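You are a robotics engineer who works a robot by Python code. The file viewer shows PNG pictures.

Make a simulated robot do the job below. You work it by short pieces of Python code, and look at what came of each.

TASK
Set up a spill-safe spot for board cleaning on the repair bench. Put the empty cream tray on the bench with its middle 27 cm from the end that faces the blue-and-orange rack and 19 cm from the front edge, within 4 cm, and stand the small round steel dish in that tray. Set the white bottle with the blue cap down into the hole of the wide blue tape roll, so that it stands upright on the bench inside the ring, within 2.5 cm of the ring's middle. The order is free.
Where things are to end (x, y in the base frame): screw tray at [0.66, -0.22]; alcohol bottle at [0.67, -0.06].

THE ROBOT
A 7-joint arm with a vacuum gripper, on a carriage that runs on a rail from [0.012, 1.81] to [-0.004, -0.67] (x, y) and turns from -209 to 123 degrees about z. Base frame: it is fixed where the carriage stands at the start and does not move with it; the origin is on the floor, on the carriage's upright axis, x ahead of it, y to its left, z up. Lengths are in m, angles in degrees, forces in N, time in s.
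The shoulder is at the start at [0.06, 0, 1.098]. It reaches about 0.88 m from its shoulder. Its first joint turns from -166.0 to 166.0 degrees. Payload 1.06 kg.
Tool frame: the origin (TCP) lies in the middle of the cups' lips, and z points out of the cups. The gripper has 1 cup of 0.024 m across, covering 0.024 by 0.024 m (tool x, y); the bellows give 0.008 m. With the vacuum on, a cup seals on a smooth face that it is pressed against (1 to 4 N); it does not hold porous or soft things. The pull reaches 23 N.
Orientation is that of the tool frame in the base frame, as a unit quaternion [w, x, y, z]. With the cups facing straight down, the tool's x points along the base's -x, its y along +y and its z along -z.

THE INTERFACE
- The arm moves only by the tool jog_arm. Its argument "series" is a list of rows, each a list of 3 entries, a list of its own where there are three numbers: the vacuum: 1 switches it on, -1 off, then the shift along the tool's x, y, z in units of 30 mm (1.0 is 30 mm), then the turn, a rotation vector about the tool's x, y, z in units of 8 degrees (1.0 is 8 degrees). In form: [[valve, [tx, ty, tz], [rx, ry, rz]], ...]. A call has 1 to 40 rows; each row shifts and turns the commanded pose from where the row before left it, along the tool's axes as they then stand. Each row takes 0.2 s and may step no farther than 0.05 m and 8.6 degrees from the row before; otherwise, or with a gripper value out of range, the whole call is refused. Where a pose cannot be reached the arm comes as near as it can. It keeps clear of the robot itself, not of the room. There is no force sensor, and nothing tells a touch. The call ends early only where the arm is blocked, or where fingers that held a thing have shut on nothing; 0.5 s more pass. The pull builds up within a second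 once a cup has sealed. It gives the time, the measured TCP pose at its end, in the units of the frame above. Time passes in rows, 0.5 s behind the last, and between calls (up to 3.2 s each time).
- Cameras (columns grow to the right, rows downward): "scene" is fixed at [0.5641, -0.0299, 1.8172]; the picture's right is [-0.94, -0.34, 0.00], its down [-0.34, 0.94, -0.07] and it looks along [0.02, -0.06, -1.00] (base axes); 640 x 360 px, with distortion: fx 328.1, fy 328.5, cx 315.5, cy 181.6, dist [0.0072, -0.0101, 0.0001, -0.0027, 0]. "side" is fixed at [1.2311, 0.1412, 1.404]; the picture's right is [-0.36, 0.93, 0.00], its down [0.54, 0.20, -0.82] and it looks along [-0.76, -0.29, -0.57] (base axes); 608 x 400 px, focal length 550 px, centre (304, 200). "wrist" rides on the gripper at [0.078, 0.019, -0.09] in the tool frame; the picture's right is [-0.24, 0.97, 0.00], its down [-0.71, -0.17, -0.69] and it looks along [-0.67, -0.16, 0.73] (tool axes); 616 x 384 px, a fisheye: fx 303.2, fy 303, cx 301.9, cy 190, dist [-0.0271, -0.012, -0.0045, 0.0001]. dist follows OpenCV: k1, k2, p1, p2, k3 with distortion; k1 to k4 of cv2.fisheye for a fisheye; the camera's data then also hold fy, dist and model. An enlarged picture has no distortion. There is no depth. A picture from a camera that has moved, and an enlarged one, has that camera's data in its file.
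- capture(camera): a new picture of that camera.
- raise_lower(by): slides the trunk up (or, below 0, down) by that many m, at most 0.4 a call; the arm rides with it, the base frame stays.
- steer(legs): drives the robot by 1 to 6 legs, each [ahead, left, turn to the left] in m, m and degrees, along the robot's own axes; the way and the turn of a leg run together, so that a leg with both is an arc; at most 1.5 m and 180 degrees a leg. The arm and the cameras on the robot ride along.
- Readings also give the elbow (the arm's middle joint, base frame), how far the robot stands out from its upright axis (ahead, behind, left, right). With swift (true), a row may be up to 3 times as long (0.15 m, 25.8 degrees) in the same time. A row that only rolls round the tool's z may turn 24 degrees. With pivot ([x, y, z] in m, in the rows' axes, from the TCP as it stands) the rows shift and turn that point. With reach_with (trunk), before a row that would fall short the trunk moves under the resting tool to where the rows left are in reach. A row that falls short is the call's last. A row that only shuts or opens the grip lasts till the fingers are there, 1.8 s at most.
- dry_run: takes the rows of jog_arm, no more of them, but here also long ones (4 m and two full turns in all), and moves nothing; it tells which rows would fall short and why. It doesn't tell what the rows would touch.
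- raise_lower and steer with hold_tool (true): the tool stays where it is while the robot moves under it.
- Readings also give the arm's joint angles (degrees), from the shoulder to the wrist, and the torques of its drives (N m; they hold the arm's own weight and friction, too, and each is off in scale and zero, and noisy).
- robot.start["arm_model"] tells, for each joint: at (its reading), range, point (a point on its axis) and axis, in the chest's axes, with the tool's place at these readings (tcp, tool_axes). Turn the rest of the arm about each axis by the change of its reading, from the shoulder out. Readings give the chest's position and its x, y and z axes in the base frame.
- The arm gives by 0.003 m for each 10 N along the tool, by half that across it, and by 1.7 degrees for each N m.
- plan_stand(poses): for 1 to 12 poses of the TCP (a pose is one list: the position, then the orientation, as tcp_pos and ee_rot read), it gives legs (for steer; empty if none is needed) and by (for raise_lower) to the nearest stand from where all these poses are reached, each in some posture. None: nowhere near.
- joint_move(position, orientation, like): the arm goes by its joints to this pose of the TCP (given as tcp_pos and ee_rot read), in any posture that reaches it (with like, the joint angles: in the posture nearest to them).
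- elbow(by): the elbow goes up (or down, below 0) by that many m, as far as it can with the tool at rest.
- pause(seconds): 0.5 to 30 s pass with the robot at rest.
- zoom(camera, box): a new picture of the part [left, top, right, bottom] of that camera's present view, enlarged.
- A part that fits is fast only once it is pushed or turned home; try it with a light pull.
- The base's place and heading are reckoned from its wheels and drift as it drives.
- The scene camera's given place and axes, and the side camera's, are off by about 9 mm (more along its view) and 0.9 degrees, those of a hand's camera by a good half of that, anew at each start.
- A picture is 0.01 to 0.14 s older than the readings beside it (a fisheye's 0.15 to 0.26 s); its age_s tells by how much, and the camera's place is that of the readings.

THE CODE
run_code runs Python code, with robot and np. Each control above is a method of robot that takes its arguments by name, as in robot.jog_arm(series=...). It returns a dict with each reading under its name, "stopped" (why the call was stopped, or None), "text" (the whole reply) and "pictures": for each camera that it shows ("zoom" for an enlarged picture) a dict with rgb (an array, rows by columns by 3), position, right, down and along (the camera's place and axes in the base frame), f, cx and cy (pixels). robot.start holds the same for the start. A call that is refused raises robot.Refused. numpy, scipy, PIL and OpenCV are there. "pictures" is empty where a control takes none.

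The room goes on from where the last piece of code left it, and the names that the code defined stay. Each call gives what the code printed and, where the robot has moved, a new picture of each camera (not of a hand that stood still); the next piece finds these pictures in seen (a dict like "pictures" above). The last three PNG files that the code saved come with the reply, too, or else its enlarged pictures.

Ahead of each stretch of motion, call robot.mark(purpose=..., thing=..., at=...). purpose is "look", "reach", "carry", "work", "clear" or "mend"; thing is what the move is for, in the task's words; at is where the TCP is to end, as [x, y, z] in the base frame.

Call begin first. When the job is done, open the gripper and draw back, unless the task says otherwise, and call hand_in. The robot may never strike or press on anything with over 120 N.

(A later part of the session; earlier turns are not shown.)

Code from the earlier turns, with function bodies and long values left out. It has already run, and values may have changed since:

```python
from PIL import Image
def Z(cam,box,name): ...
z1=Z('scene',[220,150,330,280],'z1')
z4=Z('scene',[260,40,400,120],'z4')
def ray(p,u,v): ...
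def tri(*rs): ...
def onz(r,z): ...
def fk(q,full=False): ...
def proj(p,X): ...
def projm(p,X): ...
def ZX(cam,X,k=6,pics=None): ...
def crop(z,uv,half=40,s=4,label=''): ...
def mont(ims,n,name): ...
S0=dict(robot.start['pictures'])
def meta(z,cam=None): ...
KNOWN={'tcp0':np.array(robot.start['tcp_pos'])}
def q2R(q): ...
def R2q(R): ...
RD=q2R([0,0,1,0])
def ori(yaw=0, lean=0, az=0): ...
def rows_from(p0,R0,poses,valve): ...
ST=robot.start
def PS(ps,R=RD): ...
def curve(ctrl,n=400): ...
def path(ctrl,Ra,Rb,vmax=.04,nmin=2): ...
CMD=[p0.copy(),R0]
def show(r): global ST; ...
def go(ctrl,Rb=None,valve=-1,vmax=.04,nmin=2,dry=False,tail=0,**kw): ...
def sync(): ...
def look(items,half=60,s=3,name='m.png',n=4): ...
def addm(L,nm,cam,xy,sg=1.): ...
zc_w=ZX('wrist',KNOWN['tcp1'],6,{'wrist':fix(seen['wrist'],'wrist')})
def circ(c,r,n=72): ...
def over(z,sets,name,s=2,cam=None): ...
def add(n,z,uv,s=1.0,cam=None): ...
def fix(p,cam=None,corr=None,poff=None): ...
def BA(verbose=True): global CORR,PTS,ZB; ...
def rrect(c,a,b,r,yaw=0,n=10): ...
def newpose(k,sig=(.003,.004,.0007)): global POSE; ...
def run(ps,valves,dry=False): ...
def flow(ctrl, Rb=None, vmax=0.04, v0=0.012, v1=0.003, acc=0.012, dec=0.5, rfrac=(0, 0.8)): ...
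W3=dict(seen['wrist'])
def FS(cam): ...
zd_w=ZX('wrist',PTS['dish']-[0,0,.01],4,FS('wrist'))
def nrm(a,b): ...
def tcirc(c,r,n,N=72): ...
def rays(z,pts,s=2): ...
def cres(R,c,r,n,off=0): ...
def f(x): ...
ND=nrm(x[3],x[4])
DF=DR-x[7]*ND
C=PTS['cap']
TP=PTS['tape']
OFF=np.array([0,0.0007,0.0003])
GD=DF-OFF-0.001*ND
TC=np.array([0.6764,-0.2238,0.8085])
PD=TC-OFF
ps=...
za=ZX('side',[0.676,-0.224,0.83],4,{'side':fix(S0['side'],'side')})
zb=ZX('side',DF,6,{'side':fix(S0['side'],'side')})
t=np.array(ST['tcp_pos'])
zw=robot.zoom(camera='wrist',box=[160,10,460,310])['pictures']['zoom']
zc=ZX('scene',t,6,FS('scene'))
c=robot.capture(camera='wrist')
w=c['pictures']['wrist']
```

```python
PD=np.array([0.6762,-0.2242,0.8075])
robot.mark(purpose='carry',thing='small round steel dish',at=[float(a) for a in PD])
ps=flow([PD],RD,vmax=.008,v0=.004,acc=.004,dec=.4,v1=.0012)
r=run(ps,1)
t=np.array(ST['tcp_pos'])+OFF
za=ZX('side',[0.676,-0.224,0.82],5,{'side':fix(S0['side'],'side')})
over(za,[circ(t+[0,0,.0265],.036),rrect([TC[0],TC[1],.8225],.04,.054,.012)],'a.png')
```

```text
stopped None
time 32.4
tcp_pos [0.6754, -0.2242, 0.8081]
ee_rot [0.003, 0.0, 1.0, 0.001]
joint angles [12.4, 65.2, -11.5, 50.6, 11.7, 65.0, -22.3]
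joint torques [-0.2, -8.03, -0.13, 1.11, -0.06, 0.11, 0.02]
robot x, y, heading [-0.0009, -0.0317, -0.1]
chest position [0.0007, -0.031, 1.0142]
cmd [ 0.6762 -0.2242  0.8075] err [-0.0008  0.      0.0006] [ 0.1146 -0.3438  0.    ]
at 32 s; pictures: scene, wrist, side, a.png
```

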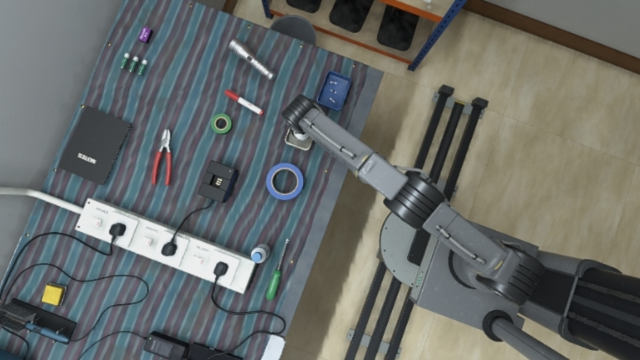

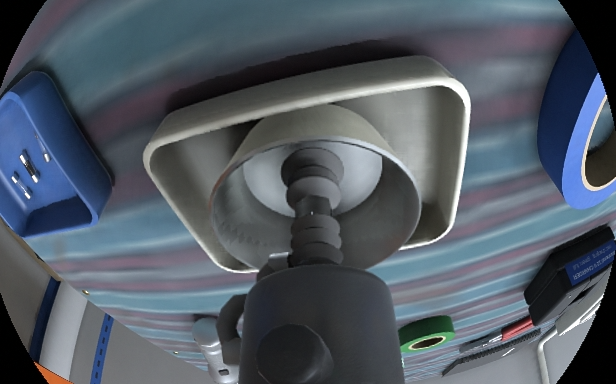

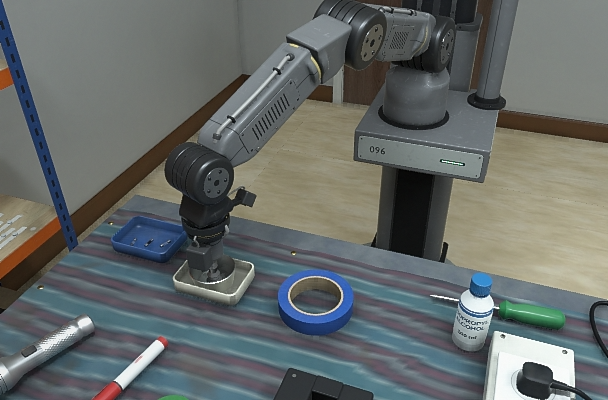

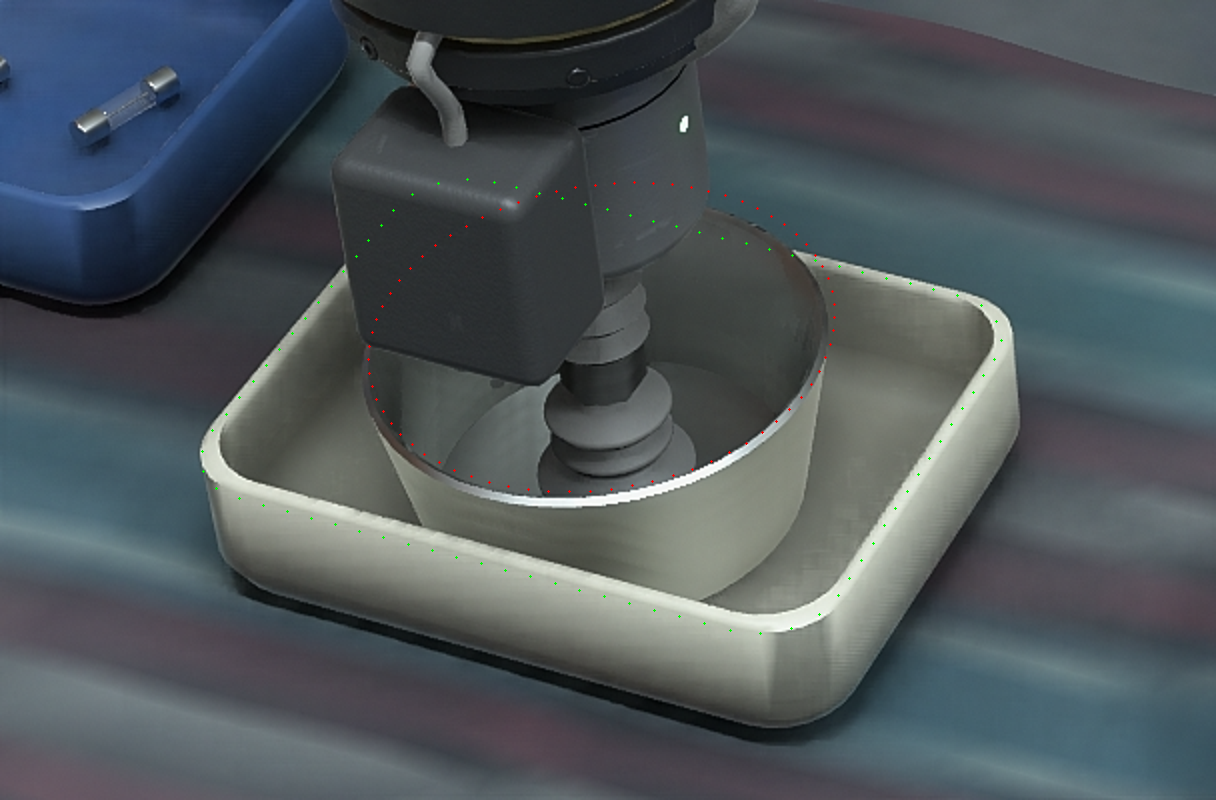

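```python
zpre=za
zb2=ZX('scene',[0.659,0.1675,0.87],6,FS('scene'))
sets=[circ(C,.013,36),circ([C[0],C[1],ZB+.003],.0215,36),circ([C[0],C[1],0.878],.0215,36)]
im=over(zb2,sets,None,s=5);im.crop((1100,450,2100,1350)).save('a.png')
zb3=ZX('side',C-[0,0,.01],6,FS('side'))
im=over(zb3,sets,None,s=4);im.crop((700,300,1700,1300)).save('b.png')
```

```text
at 32 s; pictures: a.png, b.png
```

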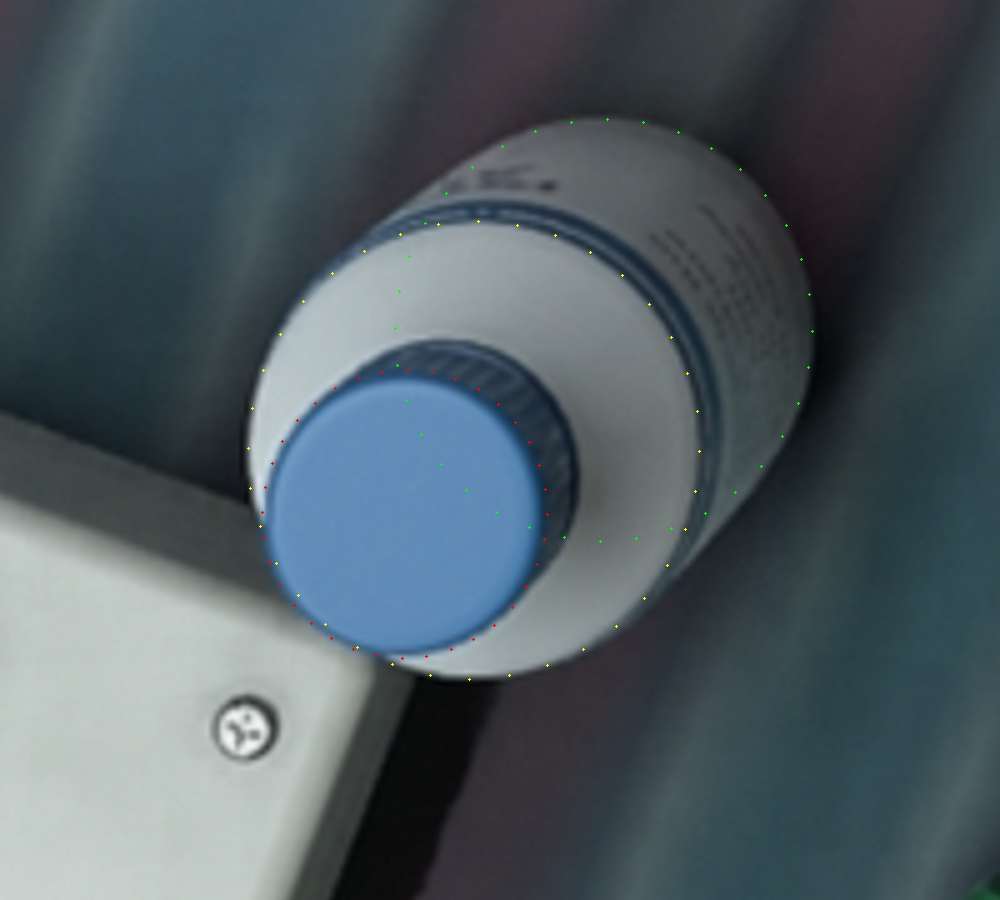

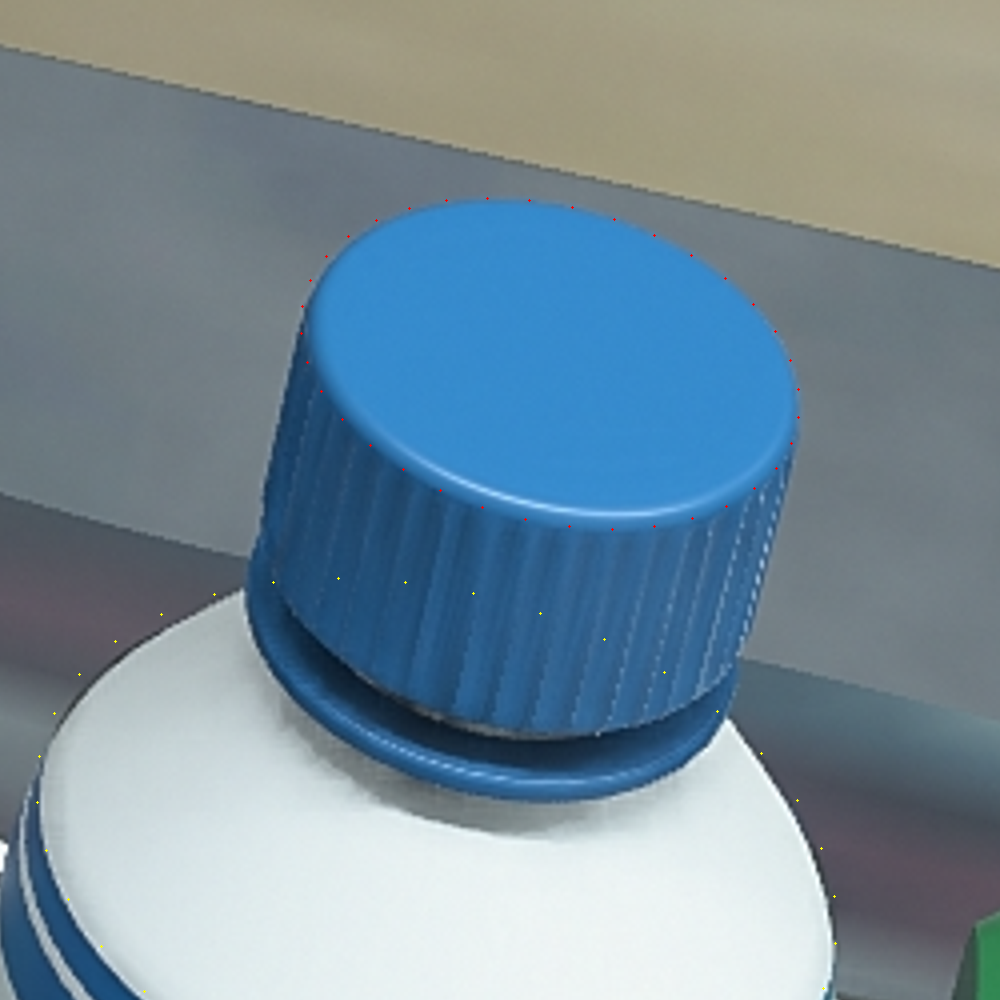

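```python
robot.mark(purpose='clear',thing='small round steel dish',at=[float(PD[0]),float(PD[1]),0.855])
ps=[(CMD[0].copy(),CMD[1])]*4+flow([[PD[0],PD[1],0.855]],RD,vmax=.02,v0=.003,acc=.008,dec=1,v1=.01)
r=run(ps,-1)
za=ZX('side',[0.676,-0.224,0.82],5,{'side':fix(S0['side'],'side')})
dif=np.abs(za['rgb'][230:300,200:400].astype(float)-zpre['rgb'][230:300,200:400]).mean();print('change at dish',dif)
over(za,[circ([0.6755,-0.2238,0.832],.036)],'a.png')
HB=C-OFF+[0,0,.012]
if dif<14:
    robot.mark(purpose='reach',thing='white bottle with the blue cap',at=[float(a) for a in C-OFF])
    ps=flow([[0.672,-0.20,0.93],[0.662,0.05,0.97],[HB[0],HB[1],0.968],HB],RD,vmax=.04,v0=.01,acc=.012,dec=.4,v1=.003)
    print(np.array([p[0] for p in ps]))
    r=run(ps,-1)
```

```text
stopped None
time 35.0
tcp_pos [0.6763, -0.223, 0.8533]
ee_rot [0.003, 0.0, 1.0, 0.001]
joint angles [12.3, 61.2, -11.7, 50.3, 11.1, 69.2, -22.0]
joint torques [0.39, -27.45, -0.91, -6.78, -0.03, 0.03, -0.02]
robot x, y, heading [-0.0009, -0.0317, -0.1]
chest position [0.0007, -0.031, 1.0142]
cmd [ 0.6762 -0.2242  0.855 ] err [ 0.0001  0.0012 -0.0017] [ 0.1146 -0.3438  0.    ]
change at dish 7.787309523809524
[[ 0.6757 -0.2207  0.8643]
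 [ 0.6746 -0.2111  0.8818]
 [ 0.6728 -0.1897  0.9054]
 [ 0.6707 -0.156   0.9266]
 [ 0.6689 -0.1186  0.9405]
 [ 0.6672 -0.0796  0.9492]
 [ 0.6656 -0.0401  0.9554]
 [ 0.6641 -0.0005  0.9608]
 [ 0.6627  0.0392  0.9653]
 [ 0.6614  0.0791  0.9684]
 [ 0.6604  0.119   0.9684]
 [ 0.6598  0.1465  0.9613]
 [ 0.6595  0.1596  0.9506]
 [ 0.6594  0.1644  0.9416]
 [ 0.6593  0.166   0.9356]
 [ 0.6593  0.1665  0.932 ]
 [ 0.6593  0.1667  0.929 ]
 [ 0.6593  0.1668  0.9264]]
stopped None
time 38.9
tcp_pos [0.6601, 0.1665, 0.9261]
ee_rot [0.003, 0.0, 1.0, 0.001]
joint angles [-23.4, 53.0, -11.0, 53.6, 9.2, 74.0, 14.1]
joint torques [-0.08, -25.91, -0.9, -6.91, -0.02, -0.05, -0.03]
robot x, y, heading [-0.0009, -0.0317, -0.1]
chest position [0.0007, -0.031, 1.0142]
cmd [0.6593 0.1668 0.9264] err [ 0.0008 -0.0003 -0.0003] [ 0.1146 -0.3438  0.    ]
at 39 s; pictures: scene, wrist, side, a.png
```

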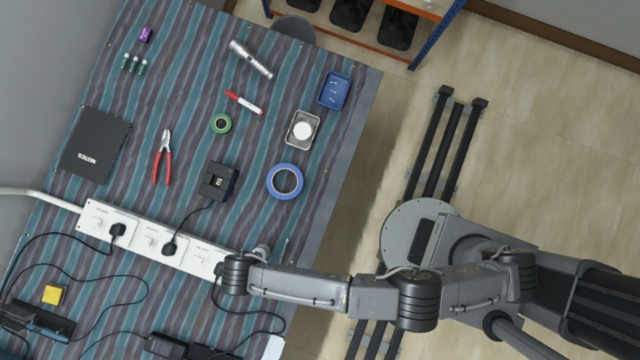

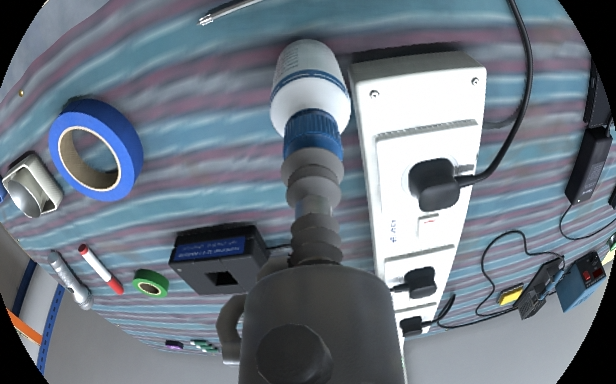

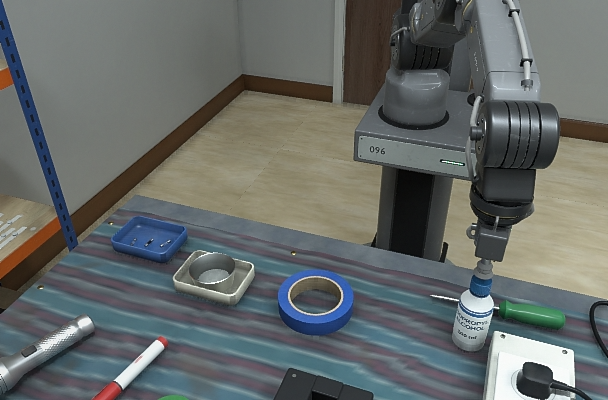

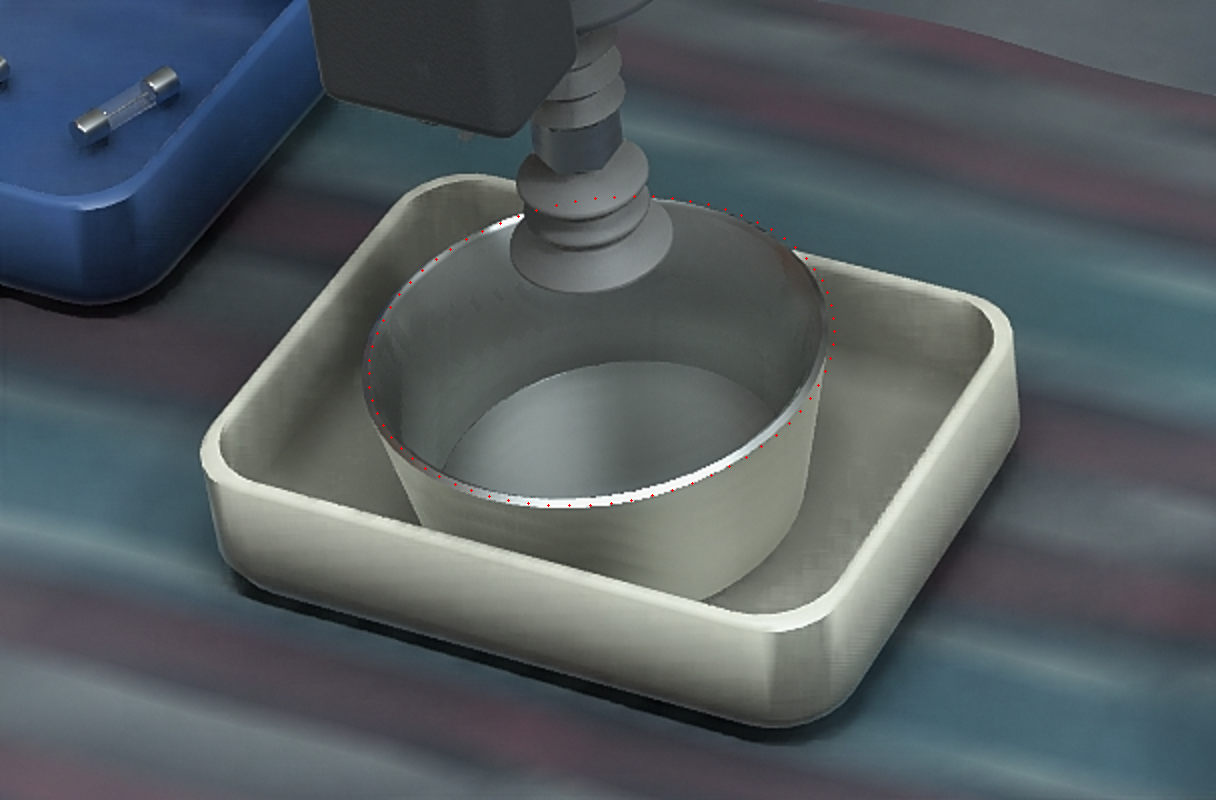

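```python
newpose('tcp5');t=np.array(ST['tcp_pos'])
zs5=ZX('side',C+[0,0,.005],6,FS('side'));zw5=ZX('wrist',C,5,FS('wrist'));zw5['pose']='tcp5'
print(zw5['position']-t)
im=over(zs5,[circ(C,.013,48),circ(t+OFF,.0124,48)],None,s=4);im.crop((700,300,1700,1300)).save('a.png')
over(zw5,[circ(C-OFF,.013),circ(t,.0124),circ(np.array([C[0],C[1],.878])-OFF,.0215)],'b.png')
```

```text
[-0.0791  0.0178  0.0886]
at 39 s; pictures: a.png, b.png
```

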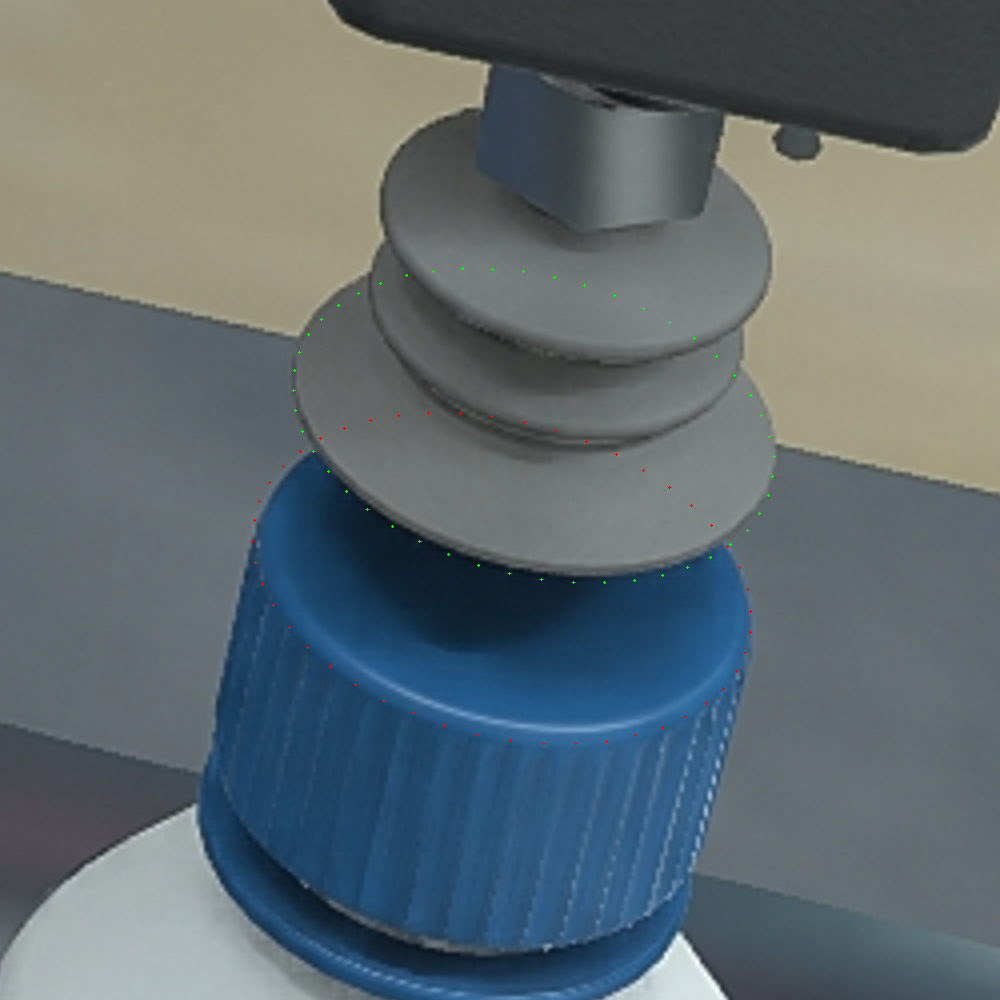

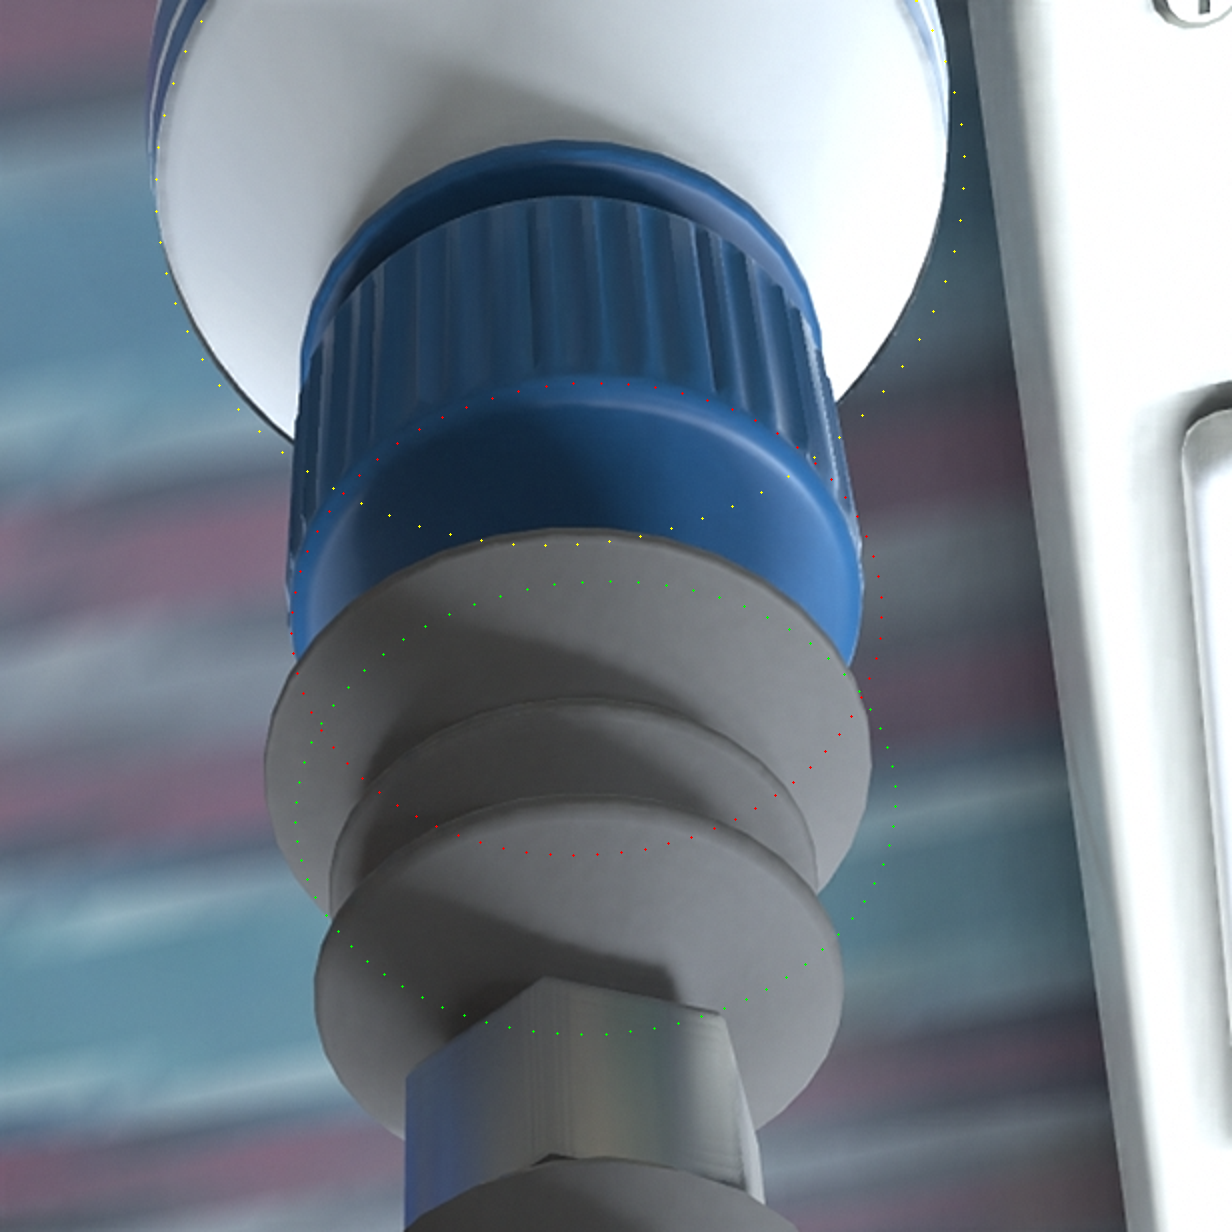

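```python
fs5,fw5=fix(zs5),fix(zw5)
cup,e1=tri(ray(fs5,*(projm(fs5,t+OFF)+np.array([0,-5])/4)),ray(fw5,*(projm(fw5,t)+np.array([-28,-50])/2)))
cap,e2=tri(ray(fs5,*(projm(fs5,C)+np.array([1,0])/4)),ray(fw5,*(projm(fw5,C-OFF)+np.array([-10,-5])/2)))
print(cup,e1,cap,e2,'cap-cup',cap-cup)
ztp=ZX('side',TP-[0,0,.02],6,FS('side'));over(ztp,[circ([TP[0],TP[1],ZB],.0215)],'a.png')
ztp=ZX('scene',TP-[0,0,.02],6,FS('scene'));over(ztp,[circ([TP[0],TP[1],ZB],.0215),circ(TP,.038)],'b.png')
```

```text
[0.658  0.1666 0.9251] [0.0007371820456239578, 0.0007371820456238952] [0.6589 0.167  0.9145] [0.0005885319507701693, 0.000588531950770163] cap-cup [ 0.0009  0.0004 -0.0106]
at 39 s; pictures: a.png, b.png
```

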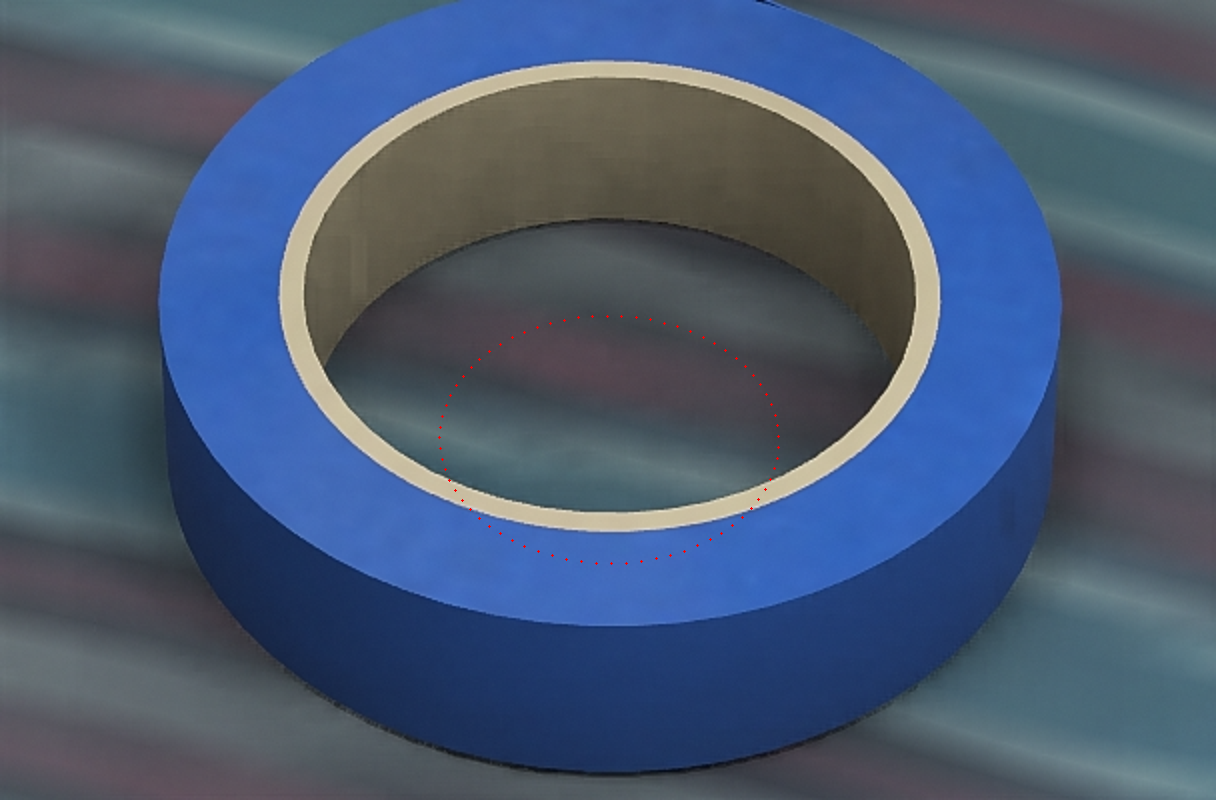

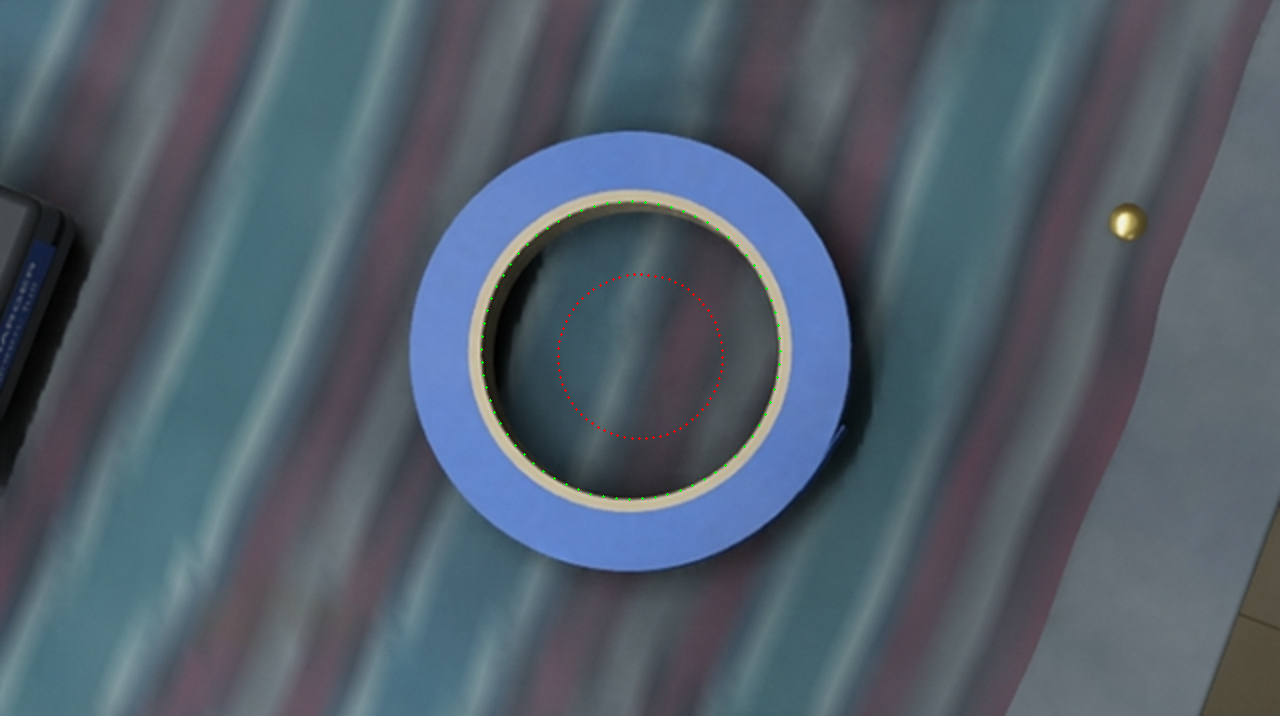

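```python
GB=CMD[0]+np.array([0.0008,0.0002,-0.0122])
robot.mark(purpose='reach',thing='white bottle with the blue cap',at=[float(a) for a in GB])
ps=flow([[GB[0],GB[1],GB[2]+.009],GB],RD,vmax=.004,v0=.003,acc=.001,dec=.45,v1=.0012)
r=run(ps+[ps[-1]]*2,1)
zs6=ZX('side',C+[0,0,.005],6,{'side':fix(S0['side'],'side')})
im=over(zs6,[circ(C,.013,48)],None,s=4);im.crop((700,300,1700,1300)).save('a.png')
zw6=robot.zoom(camera='wrist',box=[250,95,374,219])['pictures']['zoom'];Image.fromarray(zw6['rgb']).save('b.png')
```

```text
stopped None
time 40.6
tcp_pos [0.6623, 0.1661, 0.9167]
ee_rot [0.003, 0.0, 1.0, 0.001]
joint angles [-23.4, 53.8, -10.9, 53.7, 9.3, 73.0, 14.1]
joint torques [-0.1, -5.03, 0.04, 2.61, -0.04, -0.04, -0.01]
robot x, y, heading [-0.0009, -0.0317, -0.1]
chest position [0.0005, -0.031, 1.0142]
cmd [0.6601 0.167  0.9142] err [ 0.0022 -0.0009  0.0025] [ 0.1146 -0.3438  0.    ]
at 41 s; pictures: scene, wrist, side, a.png, b.png
```

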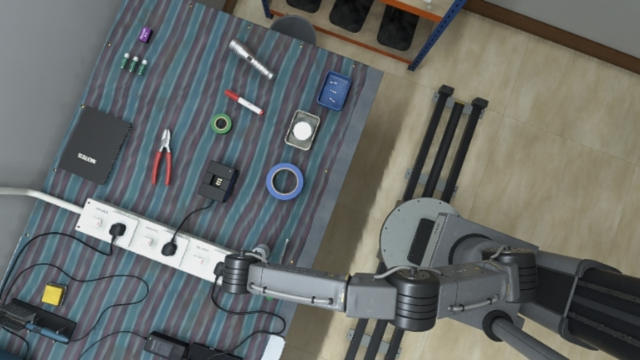

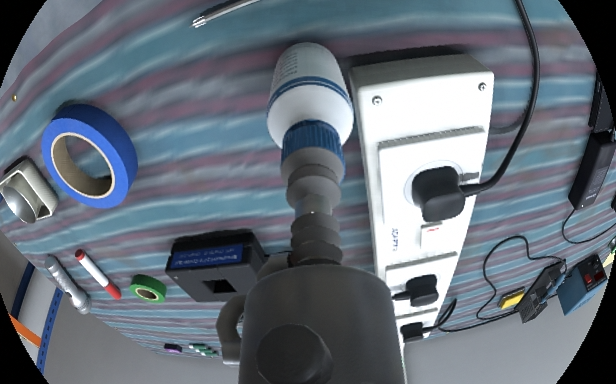

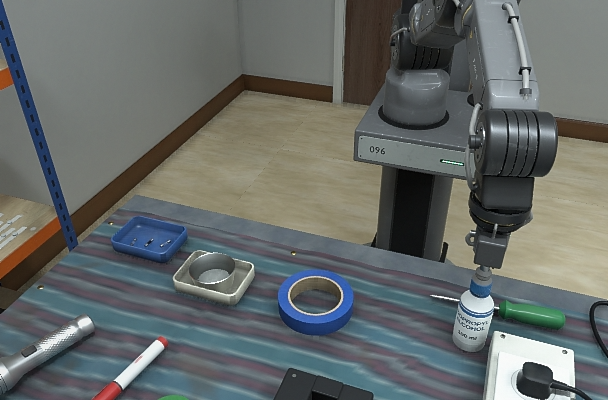

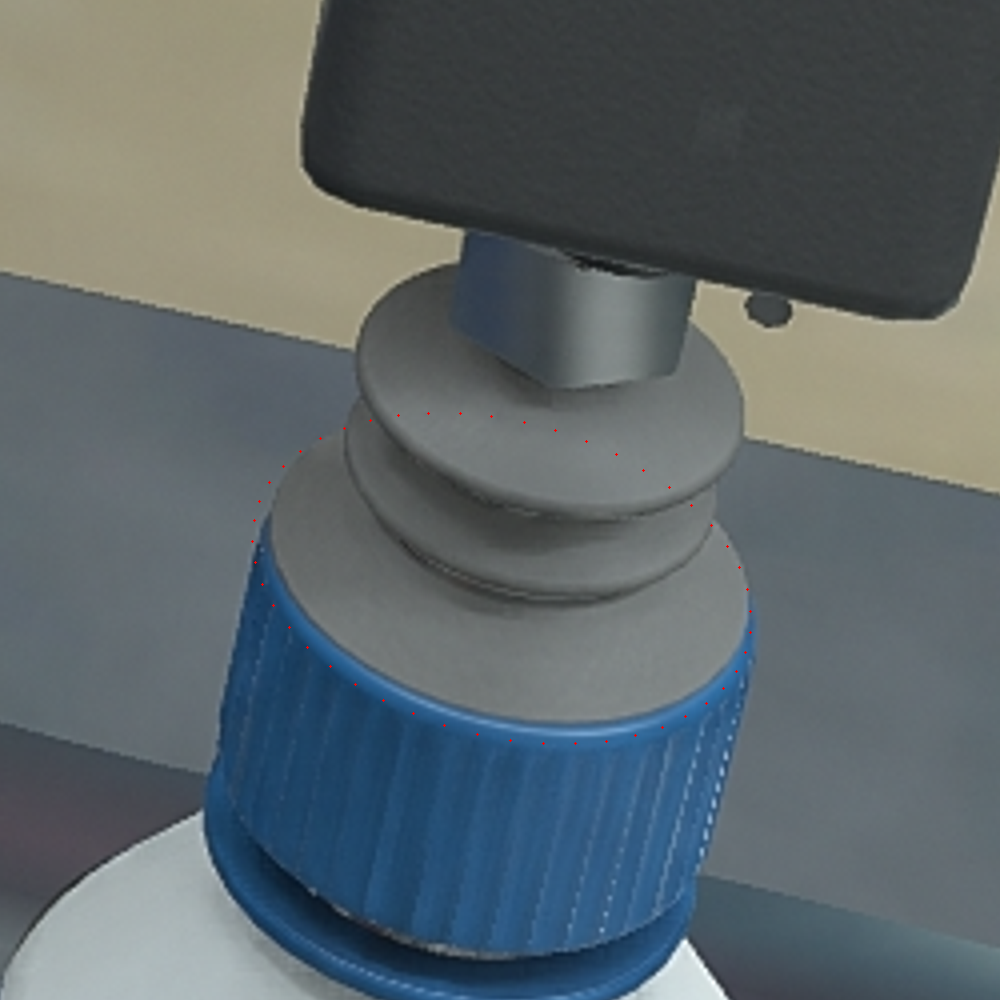

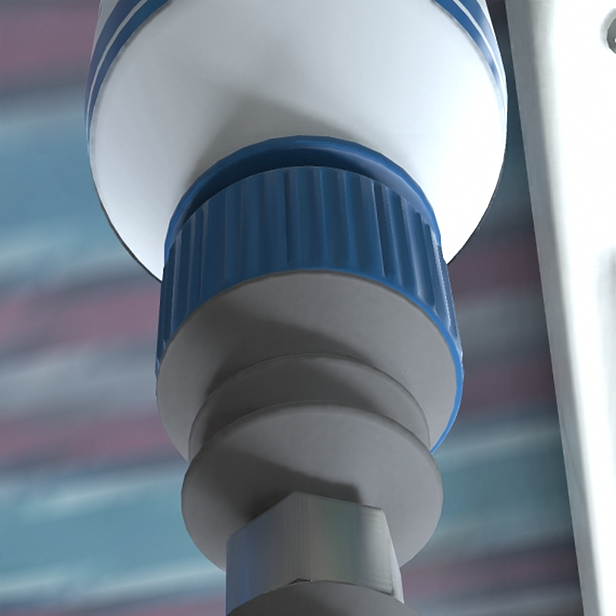

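```python
PB=np.array([TP[0],TP[1],0])+(GB-C)*[1,1,0]+[0,0,0.915]
print(PB)
robot.mark(purpose='carry',thing='white bottle with the blue cap',at=[float(a) for a in PB])
ps=flow([[GB[0],GB[1],0.94],[GB[0],GB[1]-.003,0.978],[PB[0],PB[1]+.002,0.98],[PB[0],PB[1],0.952]],RD,vmax=.022,v0=.003,acc=.004,dec=.3,v1=.003)
r=run(ps,1)
t=np.array(ST['tcp_pos'])
za=ZX('side',[TP[0],TP[1],0.87],3,{'side':fix(S0['side'],'side')})
over(za,[circ([TP[0],TP[1],0.951],.013),circ([TP[0],TP[1],0.951-.1144],.0215)],'a.png')
```

```text
[ 0.6711 -0.0563  0.915 ]
stopped None
time 45.3
tcp_pos [0.6712, -0.0567, 0.9518]
ee_rot [0.003, 0.0, 1.0, 0.001]
joint angles [-4.7, 47.5, -13.6, 59.5, 10.5, 73.8, -7.6]
joint torques [-0.5, -7.87, 0.1, 1.11, 0.02, -0.14, 0.0]
robot x, y, heading [-0.0009, -0.0317, -0.1]
chest position [0.0008, -0.031, 1.0139]
cmd [ 0.6711 -0.0563  0.952 ] err [ 0.0001 -0.0004 -0.0002] [ 0.1146 -0.3438  0.    ]
at 45 s; pictures: scene, wrist, side, a.png
```

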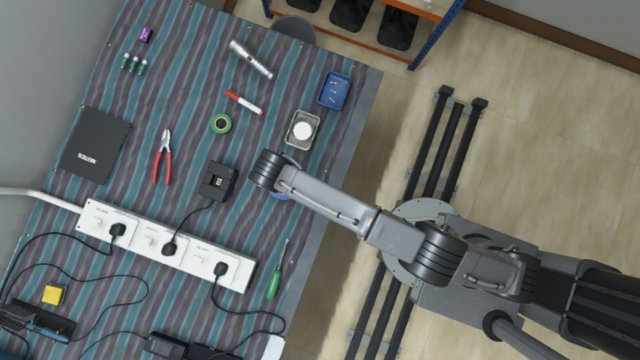

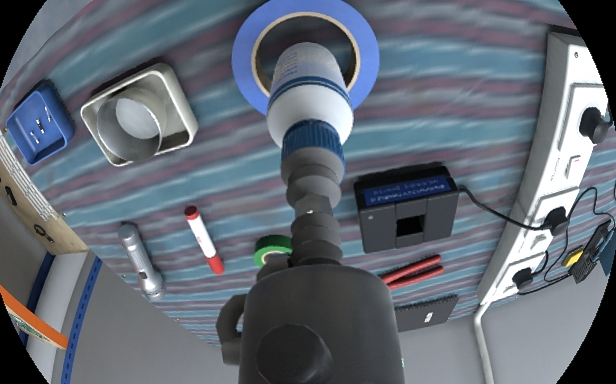

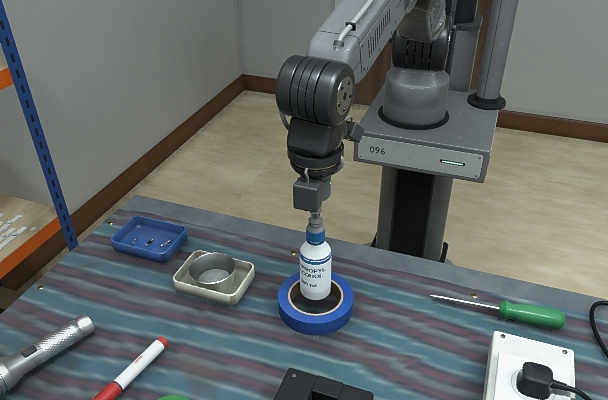

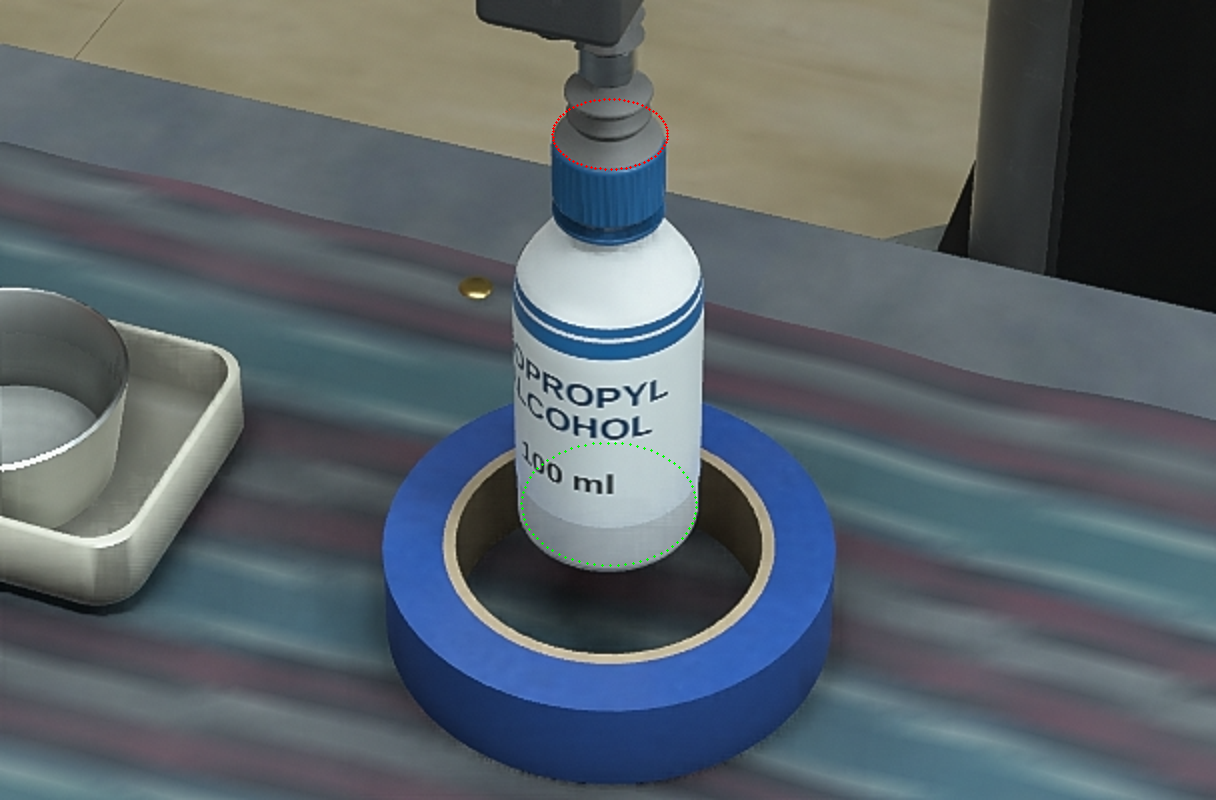

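```python
PB[2]=0.9148
robot.mark(purpose='carry',thing='white bottle with the blue cap',at=[float(a) for a in PB])
ps=flow([PB],RD,vmax=.01,v0=.004,acc=.004,dec=.38,v1=.0012)
r=run(ps,1)
za=ZX('side',[TP[0],TP[1],0.87],3,{'side':fix(S0['side'],'side')})
over(za,[circ([TP[0],TP[1],C[2]],.013),circ(TP,.038)],'a.png')
zw7=robot.zoom(camera='wrist',box=[250,95,374,219])['pictures']['zoom'];Image.fromarray(np.hstack([zw6['rgb'],zw7['rgb']])).save('b.png')
```

```text
stopped None
time 47.4
tcp_pos [0.6723, -0.056, 0.9174]
ee_rot [0.003, 0.0, 1.0, 0.001]
joint angles [-4.6, 49.4, -13.2, 62.1, 10.8, 69.4, -7.9]
joint torques [-0.29, -3.56, 0.25, 2.82, 0.0, -0.08, 0.0]
robot x, y, heading [-0.0009, -0.0317, -0.1]
chest position [0.0005, -0.0309, 1.014]
cmd [ 0.6711 -0.0563  0.9148] err [0.0012 0.0003 0.0026] [ 0.1146 -0.3438  0.    ]
at 47 s; pictures: scene, wrist, side, a.png, b.png
```

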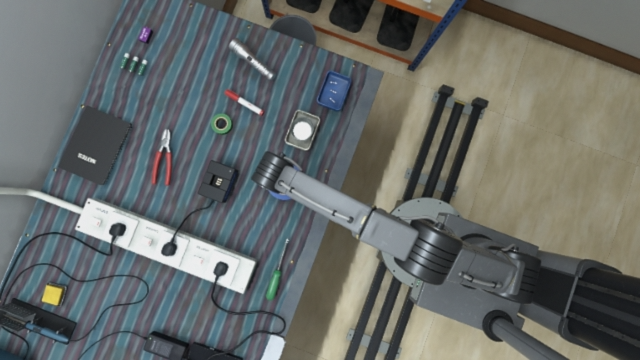

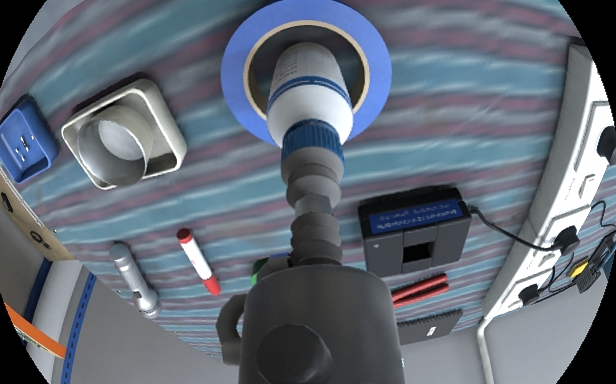

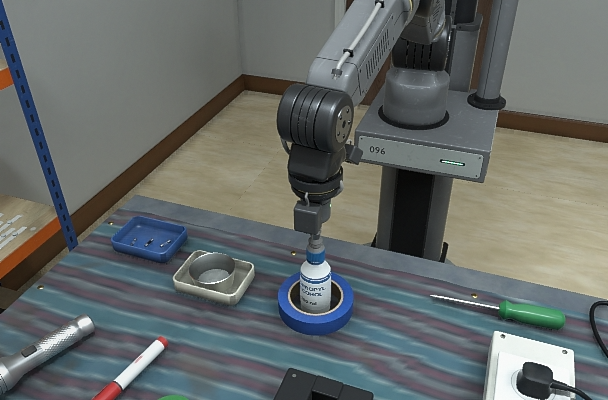

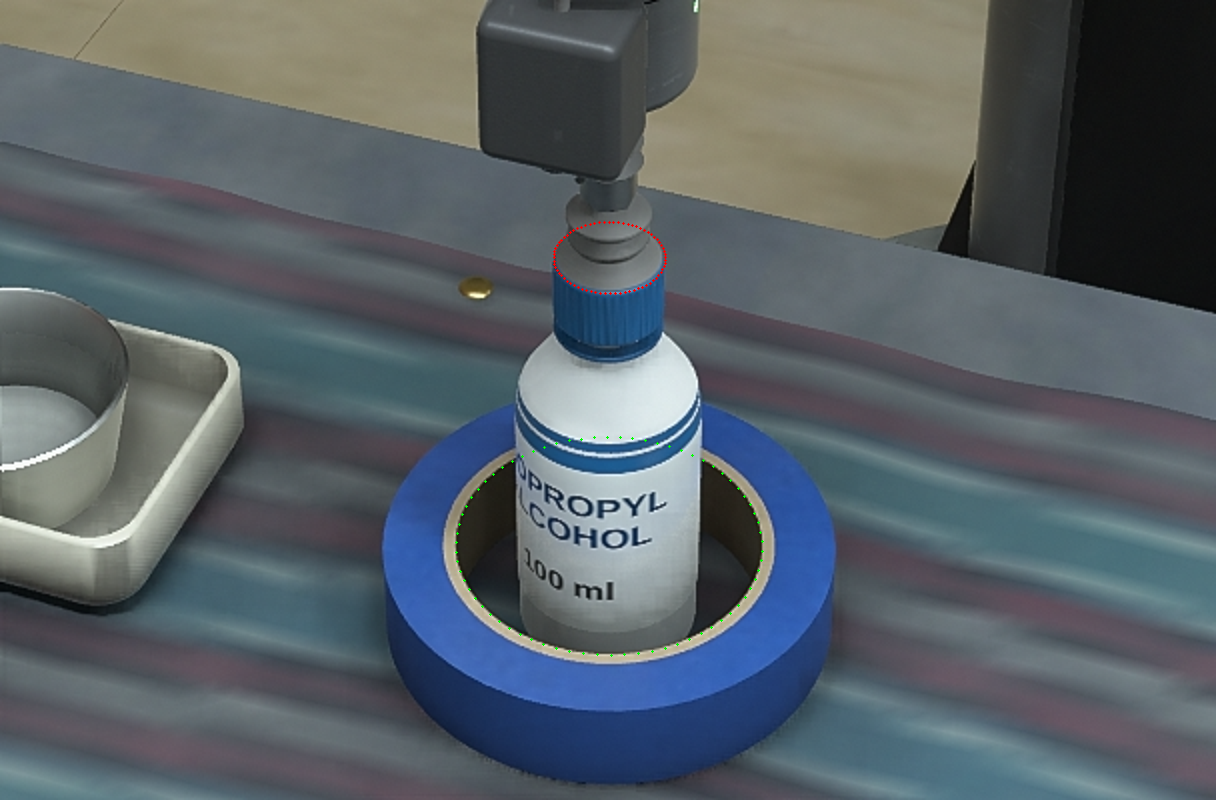

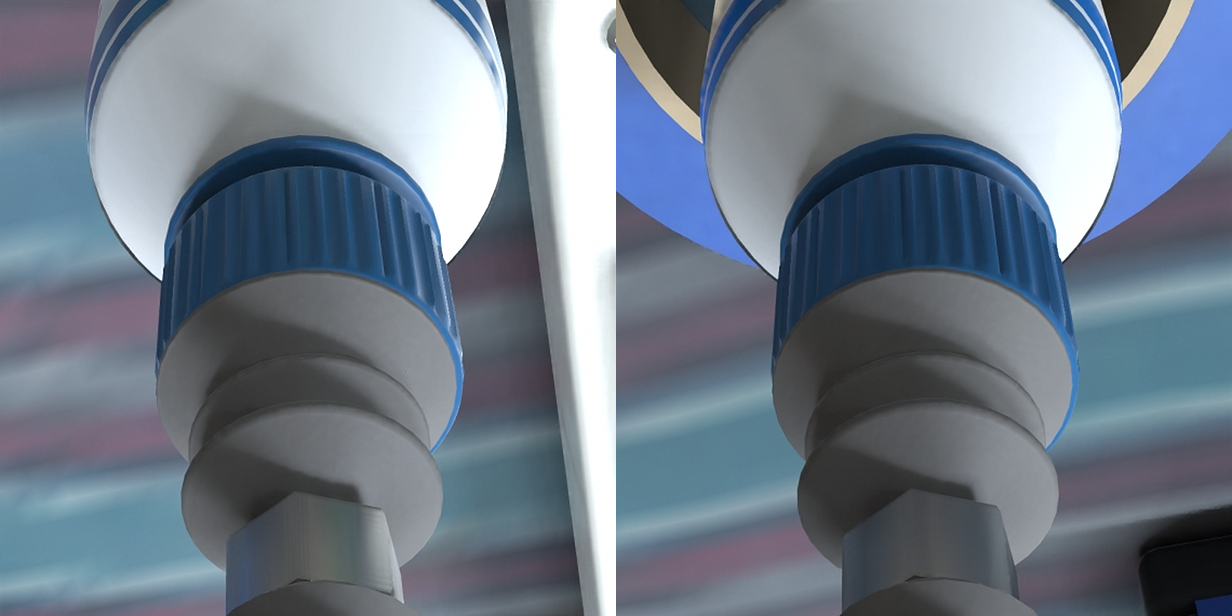

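```python
E=[0.53,-0.056,1.01]
robot.mark(purpose='clear',thing='white bottle with the blue cap',at=E)
ps=[(CMD[0].copy(),CMD[1])]*4+flow([[PB[0],PB[1],0.945],[PB[0]-.003,PB[1],1.0],E],RD,vmax=.035,v0=.002,acc=.008,dec=.5,v1=.006)
r=run(ps,-1)
za=ZX('side',[0.67,-0.14,0.85],2.2,{'side':fix(S0['side'],'side')})
zb=ZX('scene',[0.67,-0.14,0.83],2.8,{'scene':fix(S0['scene'],'scene')})
sets=[circ([TP[0],TP[1],C[2]],.013,24),circ(TP,.038,36),rrect([TC[0],TC[1],.8225],.04,.054,.012),circ([0.6755,-0.2243,0.832],.036,36)]
over(za,sets,'a.png');over(zb,sets,'b.png')
sc=lambda z,uv:onz(ray(fix(z,'scene'),*uv),ZB)[:2]
a,b,c=sc(z4,(561.5,143)),sc(z1,(397,357)),sc(z4,(190,2))
dist=lambda p,a,b:abs((b-a)[0]*(p-a)[1]-(b-a)[1]*(p-a)[0])/np.linalg.norm(b-a)
print('from front',dist(TC[:2],a,b),'from end',dist(TC[:2],a,c),'from given',np.linalg.norm(TC[:2]-[.66,-.22]))
```

```text
stopped None
time 51.6
tcp_pos [0.529, -0.0562, 1.0103]
ee_rot [0.0, 0.0, 1.0, 0.0]
joint angles [-9.1, 18.6, -14.8, 96.1, 5.1, 65.9, -7.1]
joint torques [0.58, -16.17, -0.83, -7.26, -0.04, 0.1, -0.02]
robot x, y, heading [-0.0009, -0.0317, -0.1]
chest position [0.0007, -0.031, 1.0139]
cmd [ 0.53  -0.056  1.01 ] err [-0.001  -0.0002  0.0003] [0. 0. 0.]
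from front 0.17109141952974746 from end 0.27321862629065674 from given 0.016834488409215143
at 52 s; pictures: scene, wrist, side, a.png, b.png
```

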